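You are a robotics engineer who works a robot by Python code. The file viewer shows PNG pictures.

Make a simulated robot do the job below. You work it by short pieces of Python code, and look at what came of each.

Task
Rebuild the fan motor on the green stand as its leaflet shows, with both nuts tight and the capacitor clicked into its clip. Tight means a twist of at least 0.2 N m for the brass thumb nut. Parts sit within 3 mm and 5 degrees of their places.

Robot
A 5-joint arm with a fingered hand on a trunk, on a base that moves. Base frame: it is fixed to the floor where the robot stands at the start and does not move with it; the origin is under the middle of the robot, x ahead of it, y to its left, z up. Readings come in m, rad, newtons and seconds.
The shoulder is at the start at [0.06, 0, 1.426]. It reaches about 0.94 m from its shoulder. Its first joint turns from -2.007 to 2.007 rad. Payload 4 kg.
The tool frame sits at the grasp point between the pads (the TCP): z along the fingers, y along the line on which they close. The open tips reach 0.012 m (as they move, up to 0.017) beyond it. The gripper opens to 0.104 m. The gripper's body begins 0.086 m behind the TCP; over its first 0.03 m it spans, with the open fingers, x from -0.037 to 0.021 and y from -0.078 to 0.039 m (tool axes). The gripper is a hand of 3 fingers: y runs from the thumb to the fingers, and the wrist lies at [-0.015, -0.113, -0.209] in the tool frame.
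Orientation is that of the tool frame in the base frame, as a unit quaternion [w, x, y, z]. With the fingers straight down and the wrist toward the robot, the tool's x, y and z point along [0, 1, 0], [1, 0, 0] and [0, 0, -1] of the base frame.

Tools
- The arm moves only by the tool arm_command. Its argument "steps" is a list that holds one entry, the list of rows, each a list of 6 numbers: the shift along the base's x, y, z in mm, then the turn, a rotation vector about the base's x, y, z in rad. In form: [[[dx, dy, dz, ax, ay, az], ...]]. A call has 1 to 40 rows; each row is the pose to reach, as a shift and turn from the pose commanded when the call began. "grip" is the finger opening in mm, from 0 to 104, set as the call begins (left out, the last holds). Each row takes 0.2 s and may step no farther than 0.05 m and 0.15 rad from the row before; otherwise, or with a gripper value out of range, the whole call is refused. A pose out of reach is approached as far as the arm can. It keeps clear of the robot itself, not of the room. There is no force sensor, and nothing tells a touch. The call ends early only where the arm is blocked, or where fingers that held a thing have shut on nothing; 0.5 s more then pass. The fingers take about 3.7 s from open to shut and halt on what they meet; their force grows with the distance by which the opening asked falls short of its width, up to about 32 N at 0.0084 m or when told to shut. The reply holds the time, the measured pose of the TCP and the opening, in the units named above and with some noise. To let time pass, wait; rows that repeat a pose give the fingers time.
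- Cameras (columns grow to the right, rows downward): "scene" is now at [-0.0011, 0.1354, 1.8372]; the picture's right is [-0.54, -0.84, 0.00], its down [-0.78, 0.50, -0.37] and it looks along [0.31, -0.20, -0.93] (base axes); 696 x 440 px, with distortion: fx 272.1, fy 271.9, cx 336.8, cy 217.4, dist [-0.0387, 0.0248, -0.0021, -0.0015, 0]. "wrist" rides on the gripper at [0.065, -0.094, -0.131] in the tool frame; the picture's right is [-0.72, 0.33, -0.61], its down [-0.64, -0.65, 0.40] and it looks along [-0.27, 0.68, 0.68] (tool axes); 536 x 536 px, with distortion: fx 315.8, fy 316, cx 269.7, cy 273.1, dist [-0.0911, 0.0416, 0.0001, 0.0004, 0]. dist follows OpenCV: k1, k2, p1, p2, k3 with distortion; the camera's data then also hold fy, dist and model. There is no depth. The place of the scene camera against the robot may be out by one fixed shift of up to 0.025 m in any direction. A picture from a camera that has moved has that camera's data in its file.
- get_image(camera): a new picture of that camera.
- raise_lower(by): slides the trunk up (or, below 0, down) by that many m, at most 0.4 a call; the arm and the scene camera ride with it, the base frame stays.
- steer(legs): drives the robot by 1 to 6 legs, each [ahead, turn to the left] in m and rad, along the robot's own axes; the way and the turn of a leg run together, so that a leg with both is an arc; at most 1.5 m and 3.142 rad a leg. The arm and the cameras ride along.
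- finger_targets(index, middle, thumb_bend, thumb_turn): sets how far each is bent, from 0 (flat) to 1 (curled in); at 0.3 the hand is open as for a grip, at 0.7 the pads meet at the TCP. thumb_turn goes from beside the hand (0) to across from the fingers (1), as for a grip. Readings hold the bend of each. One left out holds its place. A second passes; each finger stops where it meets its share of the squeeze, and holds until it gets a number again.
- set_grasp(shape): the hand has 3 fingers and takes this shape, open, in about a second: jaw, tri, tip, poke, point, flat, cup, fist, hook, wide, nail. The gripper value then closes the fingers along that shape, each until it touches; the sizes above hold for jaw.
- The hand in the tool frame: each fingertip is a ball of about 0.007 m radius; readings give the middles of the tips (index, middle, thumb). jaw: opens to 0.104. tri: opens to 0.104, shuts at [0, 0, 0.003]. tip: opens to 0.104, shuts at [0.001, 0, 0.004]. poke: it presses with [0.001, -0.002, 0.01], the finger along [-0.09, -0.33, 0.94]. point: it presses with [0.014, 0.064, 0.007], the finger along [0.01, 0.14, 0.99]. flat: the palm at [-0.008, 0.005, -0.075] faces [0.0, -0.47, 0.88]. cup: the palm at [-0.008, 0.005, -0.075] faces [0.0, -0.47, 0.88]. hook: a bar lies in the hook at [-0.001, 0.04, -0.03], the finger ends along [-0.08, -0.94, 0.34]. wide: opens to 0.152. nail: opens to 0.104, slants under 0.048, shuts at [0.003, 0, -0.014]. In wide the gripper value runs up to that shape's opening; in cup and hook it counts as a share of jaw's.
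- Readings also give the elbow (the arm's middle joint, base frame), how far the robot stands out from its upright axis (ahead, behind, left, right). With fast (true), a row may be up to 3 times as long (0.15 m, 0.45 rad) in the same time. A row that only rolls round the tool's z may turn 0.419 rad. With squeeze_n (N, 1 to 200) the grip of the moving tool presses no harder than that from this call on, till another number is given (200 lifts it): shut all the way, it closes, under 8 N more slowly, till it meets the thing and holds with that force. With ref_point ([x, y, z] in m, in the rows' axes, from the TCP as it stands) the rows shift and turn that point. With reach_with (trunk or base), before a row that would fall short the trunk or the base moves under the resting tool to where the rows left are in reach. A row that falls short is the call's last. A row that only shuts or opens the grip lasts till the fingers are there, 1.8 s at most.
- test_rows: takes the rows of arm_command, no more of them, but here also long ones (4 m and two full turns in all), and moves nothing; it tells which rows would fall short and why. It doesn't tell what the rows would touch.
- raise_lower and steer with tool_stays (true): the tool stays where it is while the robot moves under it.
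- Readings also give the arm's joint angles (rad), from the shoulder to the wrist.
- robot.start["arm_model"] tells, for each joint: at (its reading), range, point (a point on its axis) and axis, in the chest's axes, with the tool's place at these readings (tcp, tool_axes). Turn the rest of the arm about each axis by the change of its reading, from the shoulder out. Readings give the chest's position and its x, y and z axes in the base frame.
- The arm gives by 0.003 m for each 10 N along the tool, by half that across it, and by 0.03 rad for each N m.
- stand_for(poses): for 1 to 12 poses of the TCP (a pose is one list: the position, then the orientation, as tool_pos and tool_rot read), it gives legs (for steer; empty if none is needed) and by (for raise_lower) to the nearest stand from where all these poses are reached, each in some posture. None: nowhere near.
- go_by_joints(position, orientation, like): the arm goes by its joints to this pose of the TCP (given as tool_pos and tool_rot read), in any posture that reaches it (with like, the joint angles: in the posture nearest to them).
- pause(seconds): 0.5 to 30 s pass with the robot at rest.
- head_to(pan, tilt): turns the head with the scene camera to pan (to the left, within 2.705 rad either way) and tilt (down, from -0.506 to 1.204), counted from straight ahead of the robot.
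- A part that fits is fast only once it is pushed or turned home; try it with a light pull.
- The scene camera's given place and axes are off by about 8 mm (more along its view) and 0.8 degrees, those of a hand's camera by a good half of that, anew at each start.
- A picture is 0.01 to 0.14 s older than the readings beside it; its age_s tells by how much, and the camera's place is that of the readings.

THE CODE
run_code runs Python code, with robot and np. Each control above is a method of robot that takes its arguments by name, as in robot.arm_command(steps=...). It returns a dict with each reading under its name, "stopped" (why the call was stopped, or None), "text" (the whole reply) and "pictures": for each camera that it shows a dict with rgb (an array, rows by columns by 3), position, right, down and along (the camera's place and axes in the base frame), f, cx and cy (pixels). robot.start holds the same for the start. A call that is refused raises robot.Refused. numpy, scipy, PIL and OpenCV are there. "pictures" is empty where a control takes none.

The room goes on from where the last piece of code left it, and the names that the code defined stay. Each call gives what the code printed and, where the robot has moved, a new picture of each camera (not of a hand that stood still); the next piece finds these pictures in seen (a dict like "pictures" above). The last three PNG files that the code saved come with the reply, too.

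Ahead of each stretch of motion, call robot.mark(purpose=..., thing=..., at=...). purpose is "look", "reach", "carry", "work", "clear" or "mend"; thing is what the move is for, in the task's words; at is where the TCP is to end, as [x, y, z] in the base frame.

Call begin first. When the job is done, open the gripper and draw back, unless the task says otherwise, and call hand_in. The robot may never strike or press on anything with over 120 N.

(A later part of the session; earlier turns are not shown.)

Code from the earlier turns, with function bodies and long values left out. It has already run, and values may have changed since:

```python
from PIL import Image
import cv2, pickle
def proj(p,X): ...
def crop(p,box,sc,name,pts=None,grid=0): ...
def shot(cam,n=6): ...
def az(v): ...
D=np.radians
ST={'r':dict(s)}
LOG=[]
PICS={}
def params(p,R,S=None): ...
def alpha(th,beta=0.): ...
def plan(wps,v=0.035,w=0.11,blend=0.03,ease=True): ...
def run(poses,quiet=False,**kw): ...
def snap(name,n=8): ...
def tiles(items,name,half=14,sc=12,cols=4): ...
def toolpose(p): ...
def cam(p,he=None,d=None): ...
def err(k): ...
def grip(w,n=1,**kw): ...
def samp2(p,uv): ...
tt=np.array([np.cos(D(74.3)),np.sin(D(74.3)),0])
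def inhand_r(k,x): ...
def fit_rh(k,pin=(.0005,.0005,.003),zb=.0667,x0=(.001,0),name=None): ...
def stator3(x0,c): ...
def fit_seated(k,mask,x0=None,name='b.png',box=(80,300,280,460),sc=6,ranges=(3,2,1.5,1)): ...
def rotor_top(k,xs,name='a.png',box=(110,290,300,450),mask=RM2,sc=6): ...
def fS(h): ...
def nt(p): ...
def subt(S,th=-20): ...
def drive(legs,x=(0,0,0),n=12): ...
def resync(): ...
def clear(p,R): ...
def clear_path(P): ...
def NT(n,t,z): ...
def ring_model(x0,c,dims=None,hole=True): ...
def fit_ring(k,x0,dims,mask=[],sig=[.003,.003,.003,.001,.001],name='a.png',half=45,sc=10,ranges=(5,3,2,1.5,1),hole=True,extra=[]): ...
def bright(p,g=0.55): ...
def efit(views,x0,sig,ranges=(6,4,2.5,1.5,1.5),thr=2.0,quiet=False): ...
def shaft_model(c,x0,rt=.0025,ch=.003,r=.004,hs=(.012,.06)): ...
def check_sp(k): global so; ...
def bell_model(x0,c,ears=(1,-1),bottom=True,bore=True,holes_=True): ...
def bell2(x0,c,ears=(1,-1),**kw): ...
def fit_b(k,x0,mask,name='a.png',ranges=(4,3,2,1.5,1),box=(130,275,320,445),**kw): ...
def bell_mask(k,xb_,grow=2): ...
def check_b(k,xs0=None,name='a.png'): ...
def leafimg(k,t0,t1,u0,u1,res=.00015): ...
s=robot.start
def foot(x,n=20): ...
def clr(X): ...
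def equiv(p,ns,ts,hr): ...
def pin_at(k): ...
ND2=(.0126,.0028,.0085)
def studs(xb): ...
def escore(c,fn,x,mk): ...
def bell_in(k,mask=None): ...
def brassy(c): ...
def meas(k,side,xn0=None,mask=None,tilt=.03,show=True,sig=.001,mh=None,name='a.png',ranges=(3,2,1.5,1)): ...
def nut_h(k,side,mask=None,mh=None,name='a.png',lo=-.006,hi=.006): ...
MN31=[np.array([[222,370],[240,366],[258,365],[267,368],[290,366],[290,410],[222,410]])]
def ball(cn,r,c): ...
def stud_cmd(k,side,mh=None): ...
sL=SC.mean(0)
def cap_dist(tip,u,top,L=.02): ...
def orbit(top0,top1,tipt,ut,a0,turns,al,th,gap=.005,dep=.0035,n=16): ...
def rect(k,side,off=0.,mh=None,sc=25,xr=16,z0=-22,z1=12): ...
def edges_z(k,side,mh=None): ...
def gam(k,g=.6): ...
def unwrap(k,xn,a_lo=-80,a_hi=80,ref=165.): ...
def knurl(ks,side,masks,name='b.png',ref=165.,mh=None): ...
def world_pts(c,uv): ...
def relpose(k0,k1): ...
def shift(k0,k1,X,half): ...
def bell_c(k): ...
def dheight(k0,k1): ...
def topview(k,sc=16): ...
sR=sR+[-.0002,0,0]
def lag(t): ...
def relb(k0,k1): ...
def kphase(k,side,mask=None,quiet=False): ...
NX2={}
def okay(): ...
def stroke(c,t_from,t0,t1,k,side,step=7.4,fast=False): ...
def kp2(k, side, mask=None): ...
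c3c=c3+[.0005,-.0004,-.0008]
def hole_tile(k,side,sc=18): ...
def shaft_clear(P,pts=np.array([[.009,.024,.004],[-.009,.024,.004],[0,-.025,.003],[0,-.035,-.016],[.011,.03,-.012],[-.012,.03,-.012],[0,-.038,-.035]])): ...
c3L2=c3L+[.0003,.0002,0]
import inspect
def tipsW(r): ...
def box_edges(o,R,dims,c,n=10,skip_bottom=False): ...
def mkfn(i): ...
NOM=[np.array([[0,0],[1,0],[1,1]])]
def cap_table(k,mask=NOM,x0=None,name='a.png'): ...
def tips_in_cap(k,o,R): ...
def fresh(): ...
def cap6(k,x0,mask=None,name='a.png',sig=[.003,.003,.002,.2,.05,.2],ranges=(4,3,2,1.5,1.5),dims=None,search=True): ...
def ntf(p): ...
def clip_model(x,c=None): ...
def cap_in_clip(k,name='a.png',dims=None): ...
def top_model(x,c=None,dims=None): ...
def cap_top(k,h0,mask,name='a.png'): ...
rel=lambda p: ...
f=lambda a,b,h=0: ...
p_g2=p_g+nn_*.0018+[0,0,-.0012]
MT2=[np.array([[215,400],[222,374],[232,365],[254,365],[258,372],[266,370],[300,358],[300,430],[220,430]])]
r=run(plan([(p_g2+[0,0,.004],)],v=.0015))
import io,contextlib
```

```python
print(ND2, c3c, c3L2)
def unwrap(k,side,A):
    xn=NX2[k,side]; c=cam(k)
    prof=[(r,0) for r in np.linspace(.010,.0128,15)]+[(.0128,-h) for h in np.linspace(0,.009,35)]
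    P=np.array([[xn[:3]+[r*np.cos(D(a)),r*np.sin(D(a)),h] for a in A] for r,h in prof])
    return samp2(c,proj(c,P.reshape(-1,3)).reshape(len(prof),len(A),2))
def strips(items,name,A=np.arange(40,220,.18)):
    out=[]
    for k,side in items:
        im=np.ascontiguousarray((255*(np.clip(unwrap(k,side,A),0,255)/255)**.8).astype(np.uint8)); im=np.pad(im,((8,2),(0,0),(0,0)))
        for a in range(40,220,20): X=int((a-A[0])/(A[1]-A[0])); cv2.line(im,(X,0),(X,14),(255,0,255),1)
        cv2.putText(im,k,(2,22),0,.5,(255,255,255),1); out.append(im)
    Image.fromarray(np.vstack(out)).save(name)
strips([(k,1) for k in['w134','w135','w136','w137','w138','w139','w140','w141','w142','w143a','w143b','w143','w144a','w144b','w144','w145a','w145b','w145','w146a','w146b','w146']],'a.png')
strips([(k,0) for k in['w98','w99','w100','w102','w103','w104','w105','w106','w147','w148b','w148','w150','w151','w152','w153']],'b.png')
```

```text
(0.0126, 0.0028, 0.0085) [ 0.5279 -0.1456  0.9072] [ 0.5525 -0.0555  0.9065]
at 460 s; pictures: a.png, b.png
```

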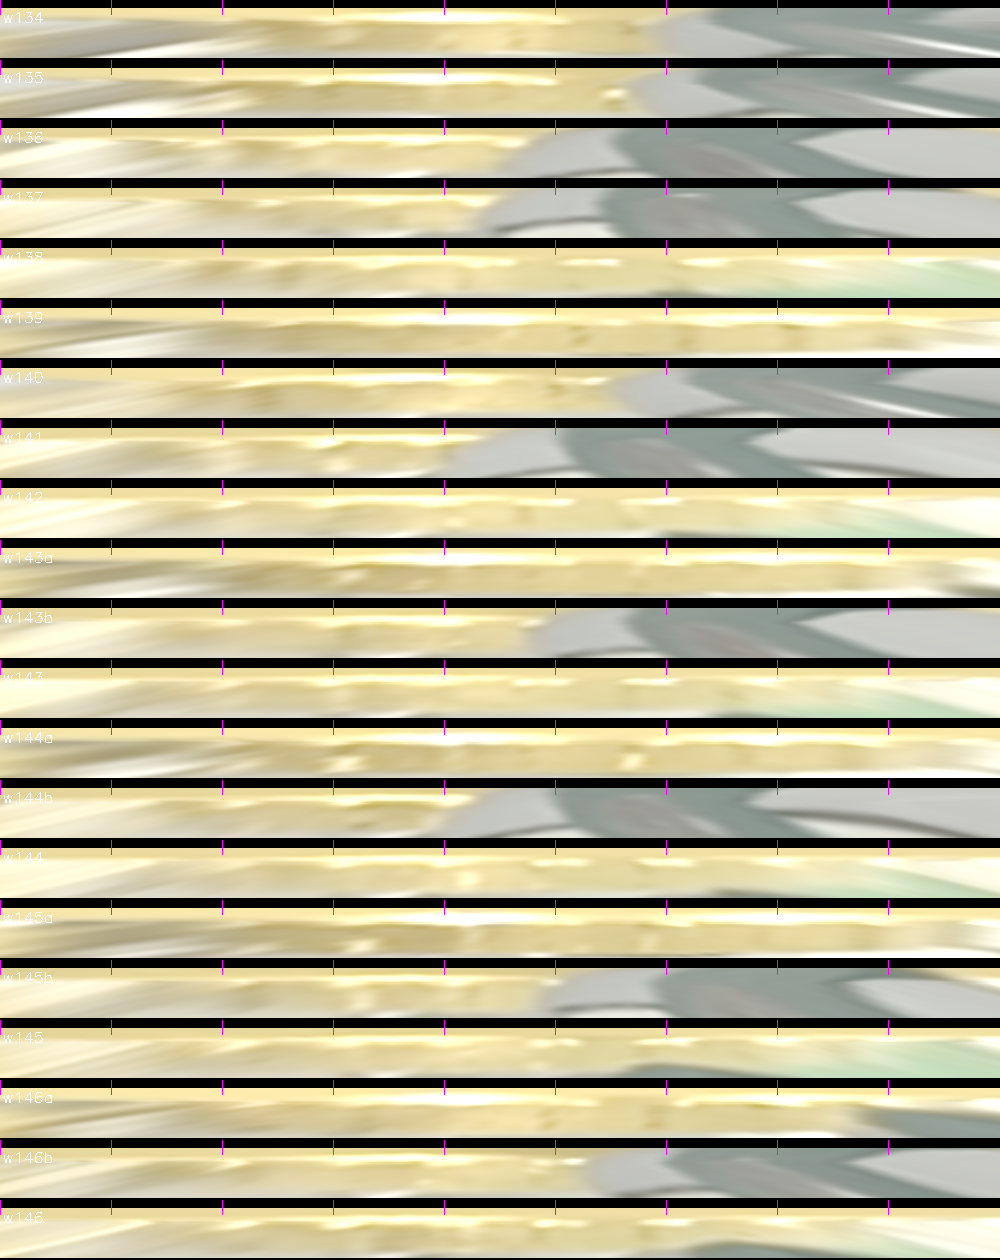

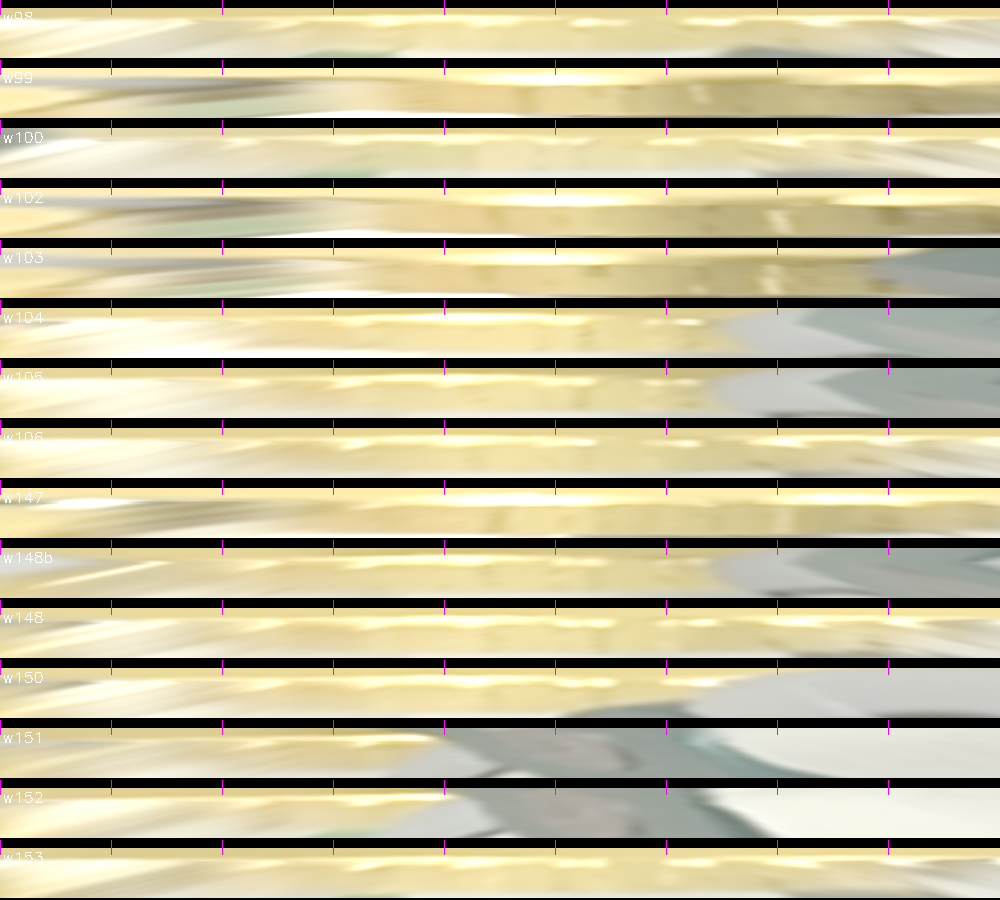

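```python
for k in ['w97','w104','w105','w106','w122','w128','w132','w136','w141','w142','w143b','w143','w144b','w144','w145b','w146b','w146','w148b','w148','w151','w152','w153']:
    p=PICS[k]; side=0 if p['cp'][1]>-.1 else 1
    xb,sc=bell_in(k); st=studs(xb)[side]-[0,0,.0013]; a_,R_=toolpose(p); T=a_+np.array(p['r']['fingertips'])@R_.T-st
    if p['r']['shape']=='tip': T=T[[0,2]]
    print(k,p['r']['shape'][:3],'(r,z,az)',[(round(float(np.hypot(*t[:2])*1000),1),round(float(t[2]*1000),1),round(float(az(t)-az(R_[:,1]))%360)) for t in T],'nut in tool',(R_.T@(st-a_)*1000).round(1),'cmd-based',(p['cR'].T@([sL,sR][side]-np.array([0,0,.0013])-p['cp'])*1000).round(1))
for i,(p,R,r_) in enumerate(LOG[:95]):
    if 'fingertips' in r_:
        T=np.array(r_['fingertips'])*1000; print(i,r_['t'],r_['shape'][:4],'w',round(r_['width']*1000,1),'sep',round(T[0,1]-T[2,1],1),'e',(R.T@(np.array(r_['tool_pos'])-p)*1000).round(1),end=' | ')
```

```text
w97 tip (r,z,az) [(18.0, -5.9, 12), (14.1, -3.4, 183)] nut in tool [-0.4  0.1 -1.9] cmd-based [ 0.1 -0.1 -1. ]
w104 tip (r,z,az) [(18.3, -5.2, 357), (15.0, -4.4, 189)] nut in tool [ 0.3 -1.8 -1.1] cmd-based [ 0.9 -1.9 -0.8]
w105 tip (r,z,az) [(18.6, -5.5, 346), (14.7, -3.4, 203)] nut in tool [ 4.7 -1.6 -1. ] cmd-based [ 1.2 -2.1 -0.6]
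w106 tip (r,z,az) [(23.7, -5.6, 351), (21.4, -4.5, 192)] nut in tool [ 3.7 -1.  -1.3] cmd-based [ 1.2 -2.1 -0.6]
w122 tip (r,z,az) [(18.3, -5.6, 2), (16.9, -4.7, 182)] nut in tool [-0.8 -0.7 -1.5] cmd-based [-0.2 -0.7 -0.6]
w128 tip (r,z,az) [(17.8, -3.6, 1), (14.0, -4.0, 181)] nut in tool [ 0.7  0.  -0.8] cmd-based [ 1.3 -0.8 -0.3]
w132 tip (r,z,az) [(18.5, -5.1, 0), (14.7, -4.2, 176)] nut in tool [ 2.1 -0.2 -1.2] cmd-based [ 2.4 -1.   0.1]
w136 tri (r,z,az) [(17.7, -3.4, 34), (17.3, -5.3, 314), (13.9, -3.3, 185)] nut in tool [ 2.4  0.9 -1.1] cmd-based [ 1.   1.  -0.1]
w141 tri (r,z,az) [(18.3, -3.1, 34), (14.9, -6.5, 308), (15.0, -4.1, 175)] nut in tool [ 2.4  1.5 -1.6] cmd-based [ 1.1  0.7 -0.9]
w142 tri (r,z,az) [(22.2, -2.7, 25), (21.5, -6.7, 341), (23.6, -3.4, 177)] nut in tool [ 0.1  1.4 -0.7] cmd-based [ 1.1  0.7 -0.9]
w143b tri (r,z,az) [(17.3, -2.4, 37), (17.5, -6.7, 323), (14.1, -3.6, 189)] nut in tool [-0.1  1.9 -0.8] cmd-based [ 1.2  0.5 -0.3]
w143 tri (r,z,az) [(23.0, -1.9, 24), (21.7, -6.0, 340), (22.5, -3.6, 180)] nut in tool [ 0.4  0.9 -0.3] cmd-based [ 1.2  0.5 -0.3]
w144b tri (r,z,az) [(18.0, -1.8, 33), (17.6, -5.9, 335), (14.8, -1.7, 172)] nut in tool [ 0.4  0.5 -0.3] cmd-based [ 1.2  0.5 -0.3]
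w144 tri (r,z,az) [(21.7, -0.7, 25), (22.0, -5.0, 335), (23.4, -2.2, 177)] nut in tool [0.7 1.  0.8] cmd-based [ 1.2  0.5 -0.3]
w145b tri (r,z,az) [(17.7, -3.2, 24), (16.6, -6.7, 329), (14.5, -3.6, 197)] nut in tool [ 2.5  0.9 -0.4] cmd-based [ 1.8  0.3 -0.6]
w146b tri (r,z,az) [(18.2, -3.4, 36), (17.3, -6.9, 340), (14.2, -4.1, 192)] nut in tool [-1.9  0.2 -1.1] cmd-based [ 1.3  0.4 -0.8]
w146 tri (r,z,az) [(22.5, -2.9, 24), (21.3, -5.2, 337), (22.0, -3.6, 181)] nut in tool [ 0.3  0.9 -0.9] cmd-based [ 1.3  0.4 -0.8]
w148b tri (r,z,az) [(18.2, -5.1, 43), (17.3, -5.9, 341), (13.9, -3.5, 204)] nut in tool [-1.1  1.5 -2.2] cmd-based [ 0.1  0.4 -1.4]
w148 tri (r,z,az) [(22.1, -5.1, 26), (19.8, -5.7, 337), (22.6, -4.9, 184)] nut in tool [ 0.1  1.2 -1.8] cmd-based [ 0.1  0.4 -1.4]
w151 fin (r,z,az) [(18.7, -5.4, 29), (18.6, -8.9, 319), (13.3, -5.8, 150)] nut in tool [-1.  -0.1 -1.4] cmd-based [ 0.1  0.4 -1.4]
w152 fin (r,z,az) [(19.2, -3.4, 27), (17.6, -8.0, 318), (15.2, -3.6, 155)] nut in tool [-0.2 -1.7 -0.8] cmd-based [ 0.7  0.5 -1.4]
w153 fin (r,z,az) [(23.8, -5.8, 15), (25.9, -9.0, 337), (27.6, -3.8, 170)] nut in tool [ 0.9  1.  -2.1] cmd-based [ 0.7  0.5 -1.4]
0 2.8 jaw w 103.4 sep 116.5 e [ 0.8 -0.8  0.4] | 1 5.0 jaw w 103.4 sep 116.5 e [ 0.9  0.1 -1.1] | 2 6.5 jaw w 103.4 sep 116.5 e [-0.6 -0.5  1.2] | 3 8.1 jaw w 71.5 sep 87.9 e [-0.8 -0.5  1.2] | 4 9.9 jaw w 70.4 sep 87.8 e [-0.1  1.7  0.7] | 5 11.6 jaw w 74.4 sep 87.9 e [ 0.4 -0.2  0.3] | 6 12.5 jaw w 74.4 sep 87.5 e [2.1 0.9 0.8] | 7 13.2 jaw w 68.2 sep 85.3 e [2.1 0.8 0.9] | 8 15.2 jaw w 64.0 sep 83.9 e [ 0.1 -0.2 -0.3] | 9 18.3 jaw w 62.4 sep 84.9 e [1.3 0.8 0.6] | 10 19.3 jaw w 63.3 sep 85.1 e [ 0.4 -0.4  0.1] | 11 20.2 jaw w 65.3 sep 85.1 e [0.2 0.5 1.2] | 12 21.6 jaw w 67.7 sep 85.8 e [0.4 0.7 0.4] | 13 23.5 jaw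 w 67.9 sep 85.8 e [0.8 0.2 0.9] | 14 24.5 jaw w 67.9 sep 85.8 e [-0.7 -0.  -2.1] | 15 27.8 jaw w 95.8 sep 112.7 e [-0.5  0.8  0.8] | 16 29.9 jaw w 43.6 sep 59.3 e [-0.5 -0.4  0.6] | 17 31.3 jaw w 23.6 sep 38.3 e [ 1.1  0.6 -0.9] | 18 33.0 jaw w 0.1 sep 7.0 e [ 1.1 -0.2  0.1] | 19 33.5 jaw w 0.1 sep 7.0 e [ 0.9 -0.1  0. ] | 20 35.2 jaw w 0.1 sep 2.7 e [-1.7  0.5 -0.7] | 21 36.7 jaw w 0.1 sep 2.7 e [-2.1  0.  -0.6] | 22 38.4 jaw w 0.1 sep 2.2 e [ 0.3 -0.8  0.1] | 23 40.4 jaw w 28.3 sep 41.3 e [-0.5 -0.1  0.6] | 24 41.3 jaw w 28.3 sep 41.3 e [-0.2 -0.2 -0.4] | 25 42.2 tip w 100.3 sep 115.1 e [-0.4 -0.1 -0.5] | 26 44.5 tip w 20.5 sep 32.8 e [-0.3 -0.1 -0.5] | 27 45.3 tip w 22.5 sep 37.9 e [ 0.3  2.2 -0.7] | 28 46.0 tip w 10.6 sep 25.6 e [-1.2  1.5 -0.7] | 29 47.4 tip w 5.8 sep 16.5 e [-0.2  0.7  0.4] | 30 48.7 tip w 5.8 sep 16.5 e [-1.3  0.4 -0.3] | 31 51.5 tip w 5.8 sep 16.5 e [ 0.5 -0.4  2.8] | 32 53.0 tip w 6.9 sep 18.1 e [ 0.3 -0.9  1.3] | 33 54.6 tip w 7.2 sep 18.1 e [-0.5  0.5  0.2] | 34 55.6 tip w 7.2 sep 18.1 e [0.1 0.5 0.1] | 35 57.6 tip w 35.2 sep 49.4 e [-0.5  0.5  1.2] | 36 59.1 tip w 35.2 sep 49.4 e [-1.8 -0.5  1.5] | 37 67.8 tip w 31.5 sep 44.8 e [ 2.3 -0.8  1.5] | 38 69.3 tip w 31.5 sep 44.8 e [0.4 1.  0.3] | 39 70.4 tip w 31.5 sep 44.8 e [-1.3 -0.1 -1.4] | 40 72.3 tip w 13.7 sep 26.3 e [-1.8  1.  -1.3] | 41 73.6 tip w 11.7 sep 25.8 e [ 0.3 -1.6 -0. ] | 42 75.5 tip w 10.6 sep 26.3 e [ 1.3  0.6 -1.2] | 43 80.6 tip w 8.7 sep 26.3 e [ 0.7  0.3 -0.9] | 44 81.6 tip w 8.7 sep 26.3 e [-0.3  0.5  0.3] | 45 82.2 tip w 8.7 sep 26.3 e [0.  0.6 1.5] | 46 83.6 tip w 8.7 sep 26.3 e [-1.  -0.   1.3] | 47 84.4 tip w 8.7 sep 26.3 e [-0.  -0.4 -0.9] | 48 85.5 fing w 10.4 sep 26.2 e [-0.1 -0.4 -0.6] | 49 86.4 fing w 10.3 sep 26.2 e [-0.1 -0.4 -0.6] | 50 87.9 fing w 10.5 sep 26.2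 e [-0.1 -0.8  1. ] | 51 89.0 tip w 6.8 sep 23.9 e [-1.  -1.4  0.1] | 52 90.3 tip w 9.2 sep 25.3 e [-1.9 -0.9  0.7] | 53 91.6 tip w 8.4 sep 25.3 e [-0.9 -1.4 -0.4] | 54 93.3 tip w 23.1 sep 34.5 e [-1.9  1.   1.1] | 55 95.5 tip w 24.9 sep 39.6 e [0.7 0.7 0.1] | 56 96.4 jaw w 94.9 sep 115.4 e [0.7 0.7 0.2] | 57 101.2 jaw w 95.8 sep 110.3 e [ 0.2 -0.   0.6] | 58 102.3 jaw w 95.8 sep 110.3 e [-0.5  0.5 -0.8] | 59 104.8 jaw w 71.8 sep 83.9 e [-1.   1.1 -1. ] | 60 106.1 jaw w 71.9 sep 83.1 e [0.3 0.5 0.1] | 61 111.2 jaw w 70.0 sep 83.0 e [-0.4 -0.3  0.8] | 62 112.2 jaw w 70.0 sep 83.0 e [ 0.1  1.  -0.7] | 63 113.9 jaw w 69.9 sep 83.3 e [1.  1.3 1.6] | 64 116.4 jaw w 69.9 sep 83.1 e [-0.1 -0.7 -0.7] | 65 117.9 jaw w 69.8 sep 83.1 e [ 1.5  1.8 -0.5] | 66 119.0 jaw w 72.0 sep 85.2 e [ 1.  -0.1 -1.7] | 67 120.9 jaw w 93.5 sep 114.9 e [ 0.2  0.5 -0.2] | 68 122.9 jaw w 93.5 sep 114.9 e [0.4 0.6 1.1] | 69 153.4 tip w 98.0 sep 117.3 e [-1.   0.2 -0.1] | 70 155.8 tip w 41.6 sep 57.7 e [-1.7  0.4  0.3] | 71 157.8 tip w 41.6 sep 57.7 e [-1.6  0.5 -0.5] | 72 159.1 tip w 36.3 sep 51.1 e [-1.3 -0.6 -0.9] | 73 160.6 tip w 17.2 sep 34.1 e [-1.  -0.4 -1. ] | 74 163.4 tip w 17.9 sep 35.2 e [-0.2  1.1  1.4] | 75 164.4 tip w 17.9 sep 35.2 e [ 0.9 -0.  -0.3] | 76 165.7 tip w 18.2 sep 33.2 e [-0.8 -0.2 -0.2] | 77 167.7 tip w 17.6 sep 34.9 e [-0.4  1.  -0.9] | 78 168.8 tip w 17.6 sep 34.9 e [-2.2 -0.1  0.4] | 79 170.1 tip w 17.5 sep 34.0 e [-0.2  1.  -0.5] | 80 172.8 tip w 17.8 sep 34.4 e [ 0.1 -0.5 -0.3] | 81 173.9 tip w 30.2 sep 47.0 e [-0.4 -0.9 -0.4] | 82 176.2 tip w 29.5 sep 47.0 e [ 0.2 -0.5 -0.2] | 83 180.0 tip w 29.6 sep 47.0 e [ 0.2 -0.3 -0. ] | 84 183.9 tip w 30.3 sep 47.6 e [-0.8  0.1  0.6] | 85 185.4 tip w 29.5 sep 47.2 e [ 0.1 -1.3  0.3] | 86 186.9 tip w 27.7 sep 43.4 e [-0.4  1.1 -1.3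] | 87 188.4 tip w 34.8 sep 54.7 e [-0.7  0.2  0.1] | 88 189.9 tip w 30.4 sep 46.0 e [ 0.9 -1.8 -0.2] | 89 197.5 tip w 30.1 sep 46.9 e [-1.2 -0.4  1.5] | 90 201.6 tip w 30.1 sep 48.1 e [-0.8 -0.7  1.2] | 91 209.2 tip w 30.6 sep 47.5 e [ 0.  -0.7 -0.9] | 92 213.3 tip w 31.0 sep 47.5 e [-0.2  0.4  1.2] | 93 214.2 tip w 29.1 sep 43.7 e [ 0.9  2.  -0.2] | 94 215.5 tip w 16.4 sep 31.3 e [0.6 2.  0.2] |
at 460 s; pictures: none, as the robot has not moved
```

```python
for k in ['w161','w162','w166','w167','w169','w170','w173']:
    for side in (0,1):
        if k=='w161' and side==0: continue
        try:
            with contextlib.redirect_stdout(io.StringIO()): o=nut_h(k,side,mask=NOM,name={('w166',0):'a.png',('w166',1):'b.png'}.get((k,side)))
            NX2[k,side]=o[1]; h=(o[1][2]-studs(bell_in(k)[0])[side][2])*1000
            print(k,'LR'[side],'h',round(h,2),kp2(k,side,NOM))
        except Exception as e: print(k,side,e)
crop(gam('w162',.8),(0,20,130,220),6,'c.png',grid=20);
```

```text
w161 R h -1.76 (np.float64(11.3), np.float64(3.7))
w162 L h -1.73 (np.float64(4.9), np.float64(8.7))
w162 R h -1.54 (np.float64(16.4), np.float64(4.8))
w166 L h -1.51 (np.float64(6.7), np.float64(8.0))
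w166 R h -1.53 (np.float64(17.6), np.float64(4.6))
w167 L h -1.63 (np.float64(6.7), np.float64(12.7))
w167 R h -1.72 (np.float64(18.6), np.float64(4.9))
w169 L h -1.57 (np.float64(6.5), np.float64(8.0))
w169 R h -1.41 (np.float64(18.8), np.float64(5.0))
w170 L h -1.58 (np.float64(5.5), np.float64(7.9))
w170 R h -1.64 (np.float64(15.9), np.float64(3.8))
w173 L h -1.6 (np.float64(6.0), np.float64(6.6))
w173 R h -1.61 (np.float64(16.6), np.float64(2.7))
at 460 s; pictures: a.png, b.png, c.png
```

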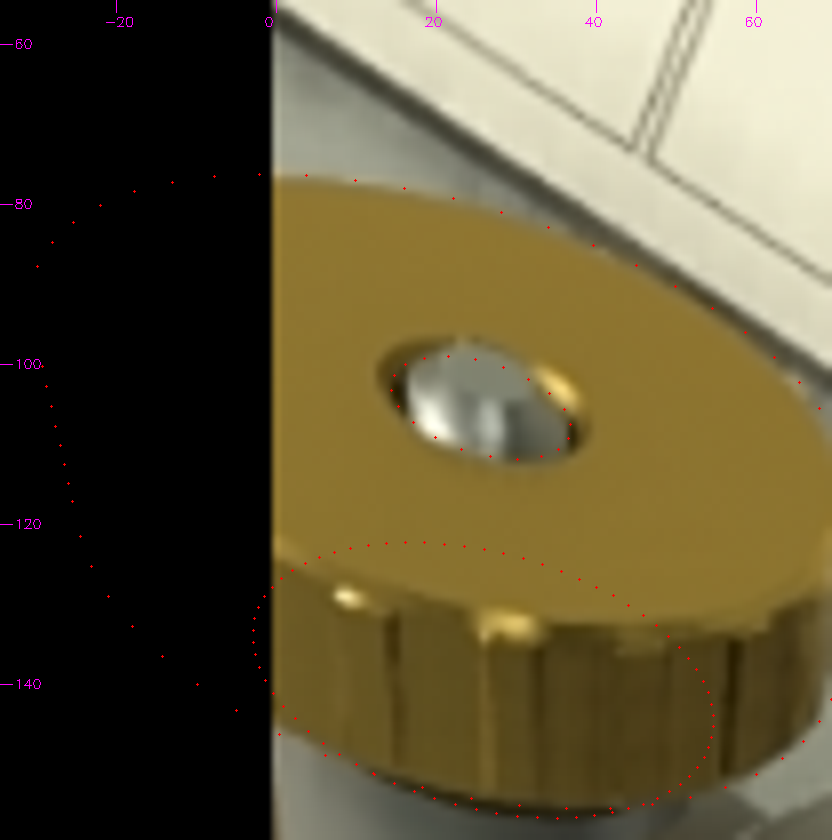

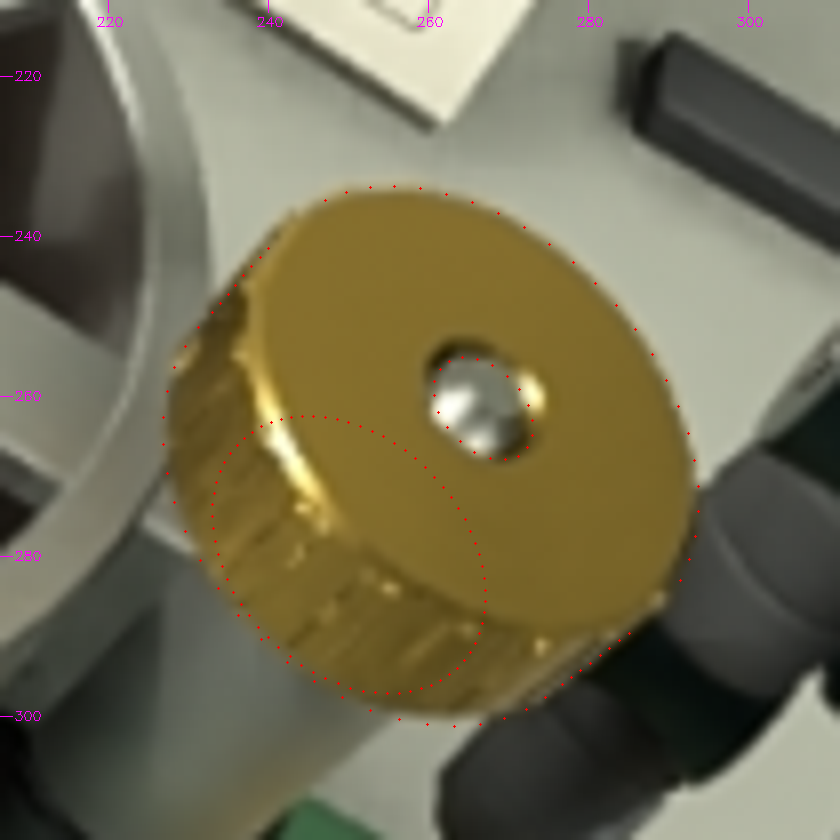

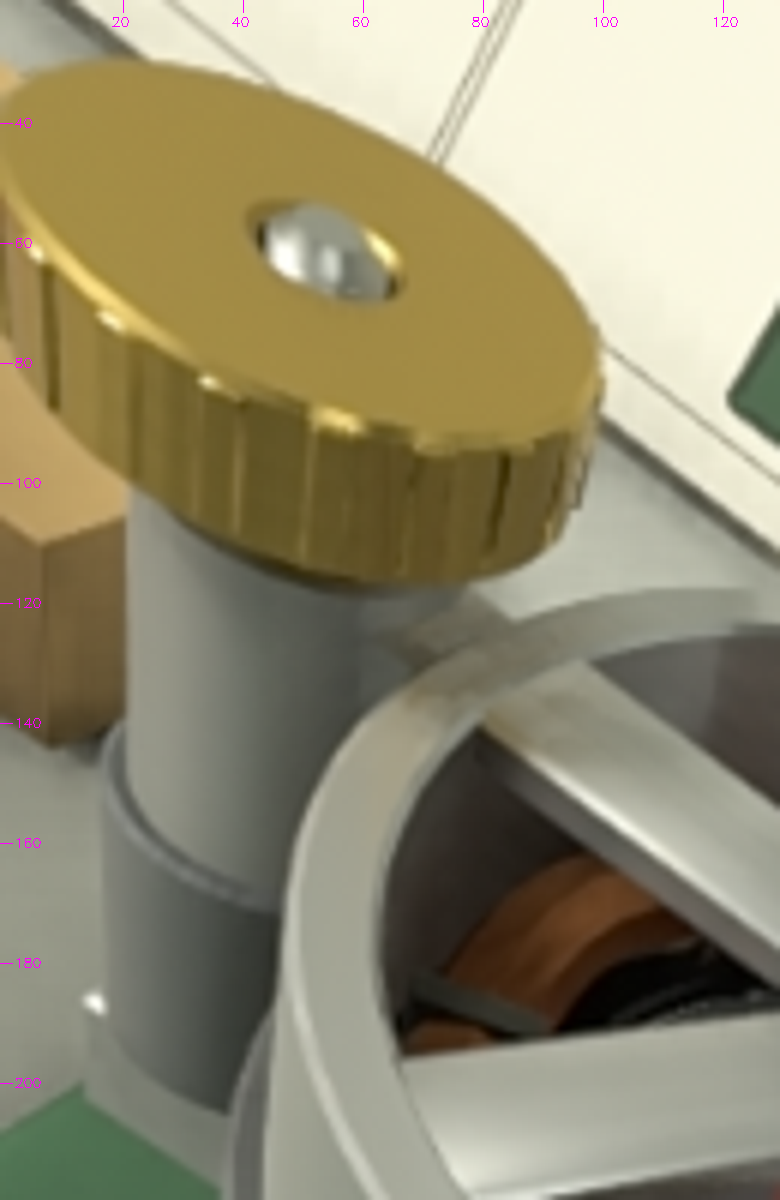

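```python
p0=ST['p'].copy(); pe=NT(.49,-.11,.985)
P=plan([(p0+[0,0,.03]-tt*.003,),(NT(.535,-.075,.92),),(pe,alpha(D(0)),0.)],v=.025,blend=.02); clear_path(P); print(len(P))
robot.mark(purpose='clear',thing='capacitor',at=[float(v) for v in pe])
r=grip(42,squeeze_n=200)
if r['width']>.037: r=run(P,grip=104)
snap('w174',12); Se=shot('scene',12)
crop(gam('w174',.85),(0,100,320,420),3,'a.png'); crop(Se,(330,10,590,260),4,'b.png')
crop(s['pictures']['scene'],(0,0,696,440),2,'c.png');
```

```text
{'wall': np.float64(0.292), 'table': np.float64(0.031), 'coil': np.float64(0.682), 'fan': np.float64(0.115)}
10
t 461.6 stop None pos [0.5208, -0.1774, 0.8363] err mm [-0.4 -1.5 -0.9] rot err deg [0.02 0.04 0.02] w 0.04 bend [0.53, 0.94, 0.55, 1.0] q [1.442, 1.038, 0.0, 2.058, 0.0, -0.607, 0.19] chest [0.0241, -0.1457, 1.2544]
   joints allow a turn about the tool's z of [0.0, 0.0]
t 464.1 stop None pos [0.4411, -0.2408, 0.9826] err mm [-0.9 -2.3 -2.4] rot err deg [-0.1  -0.06  0.  ] w 0.0981 bend [0.3, 0.93, 0.34, 0.97] q [1.616, 0.517, 0.0, 2.416, 0.0, -0.438, -0.003] chest [0.0241, -0.1458, 1.2544]
   joints allow a turn about the tool's z of [0.0, 0.0]
at 464 s; pictures: scene, wrist, a.png, b.png, c.png
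```

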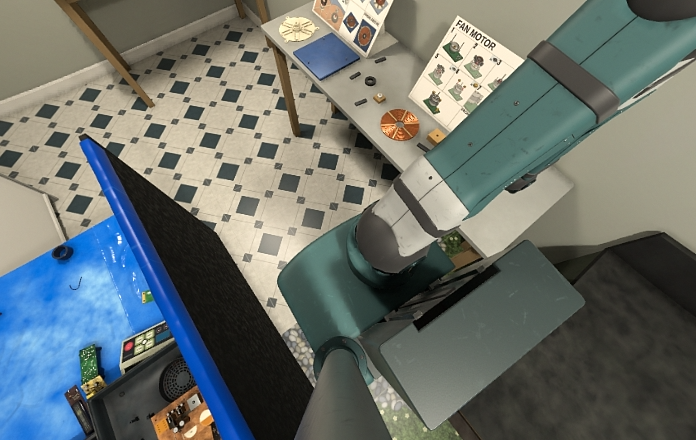

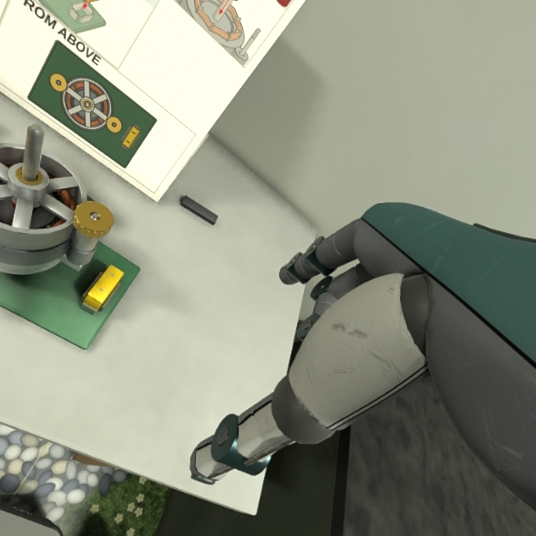

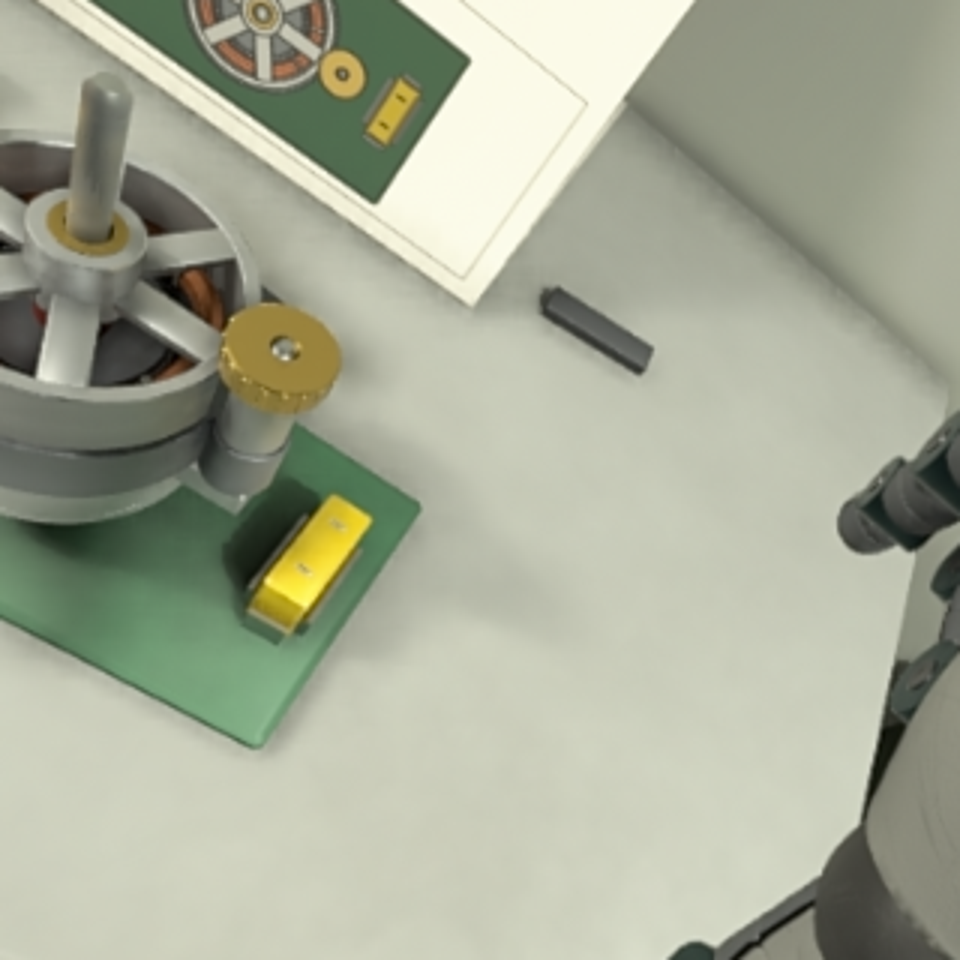

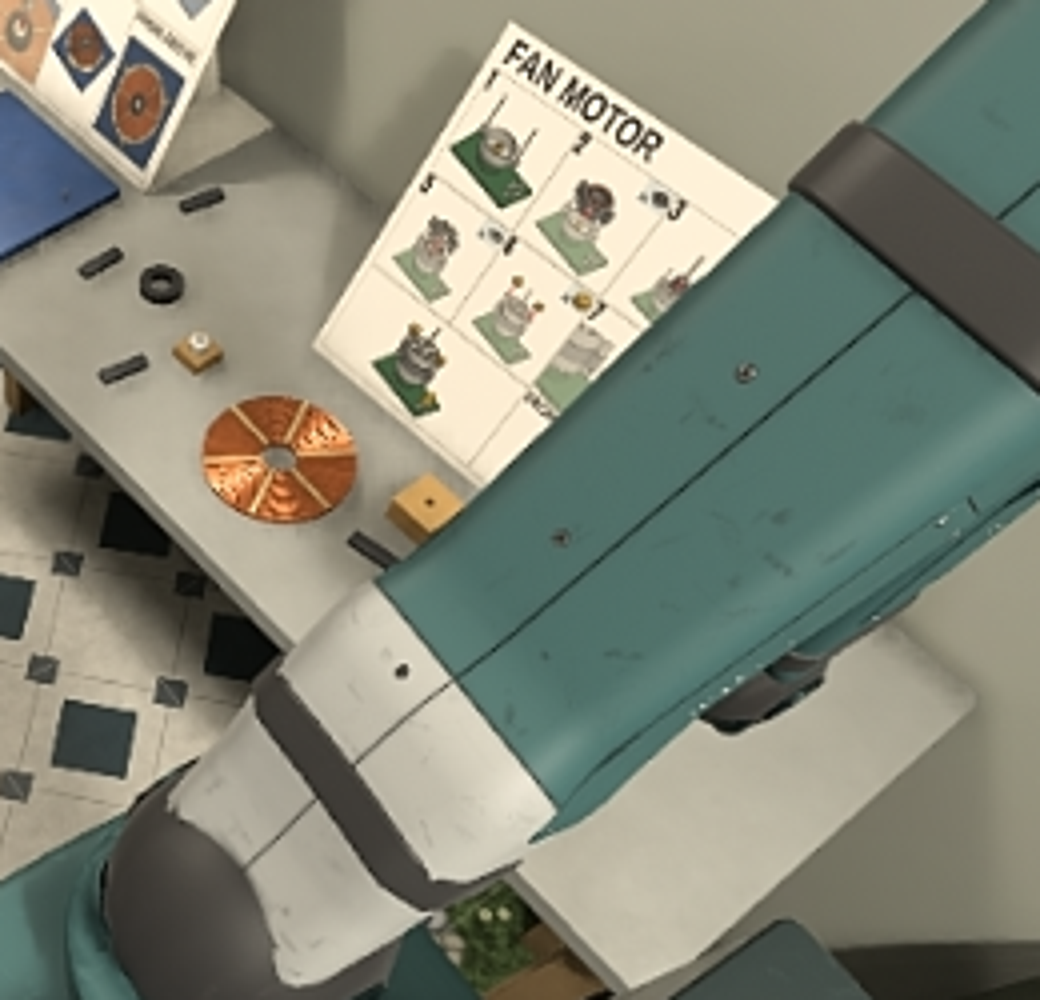

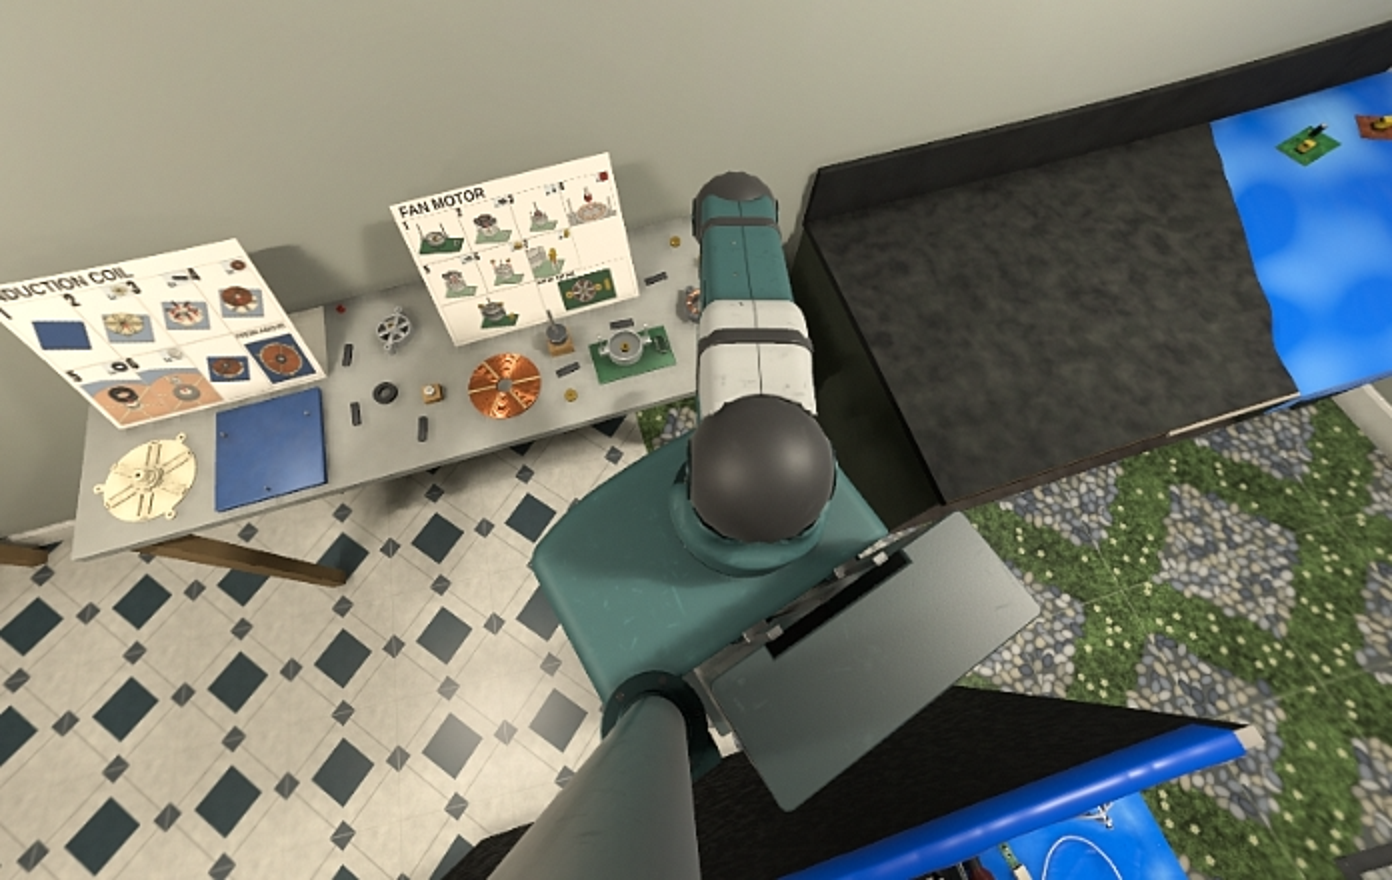

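Request:
hand_in()

```text
Handed in.
```

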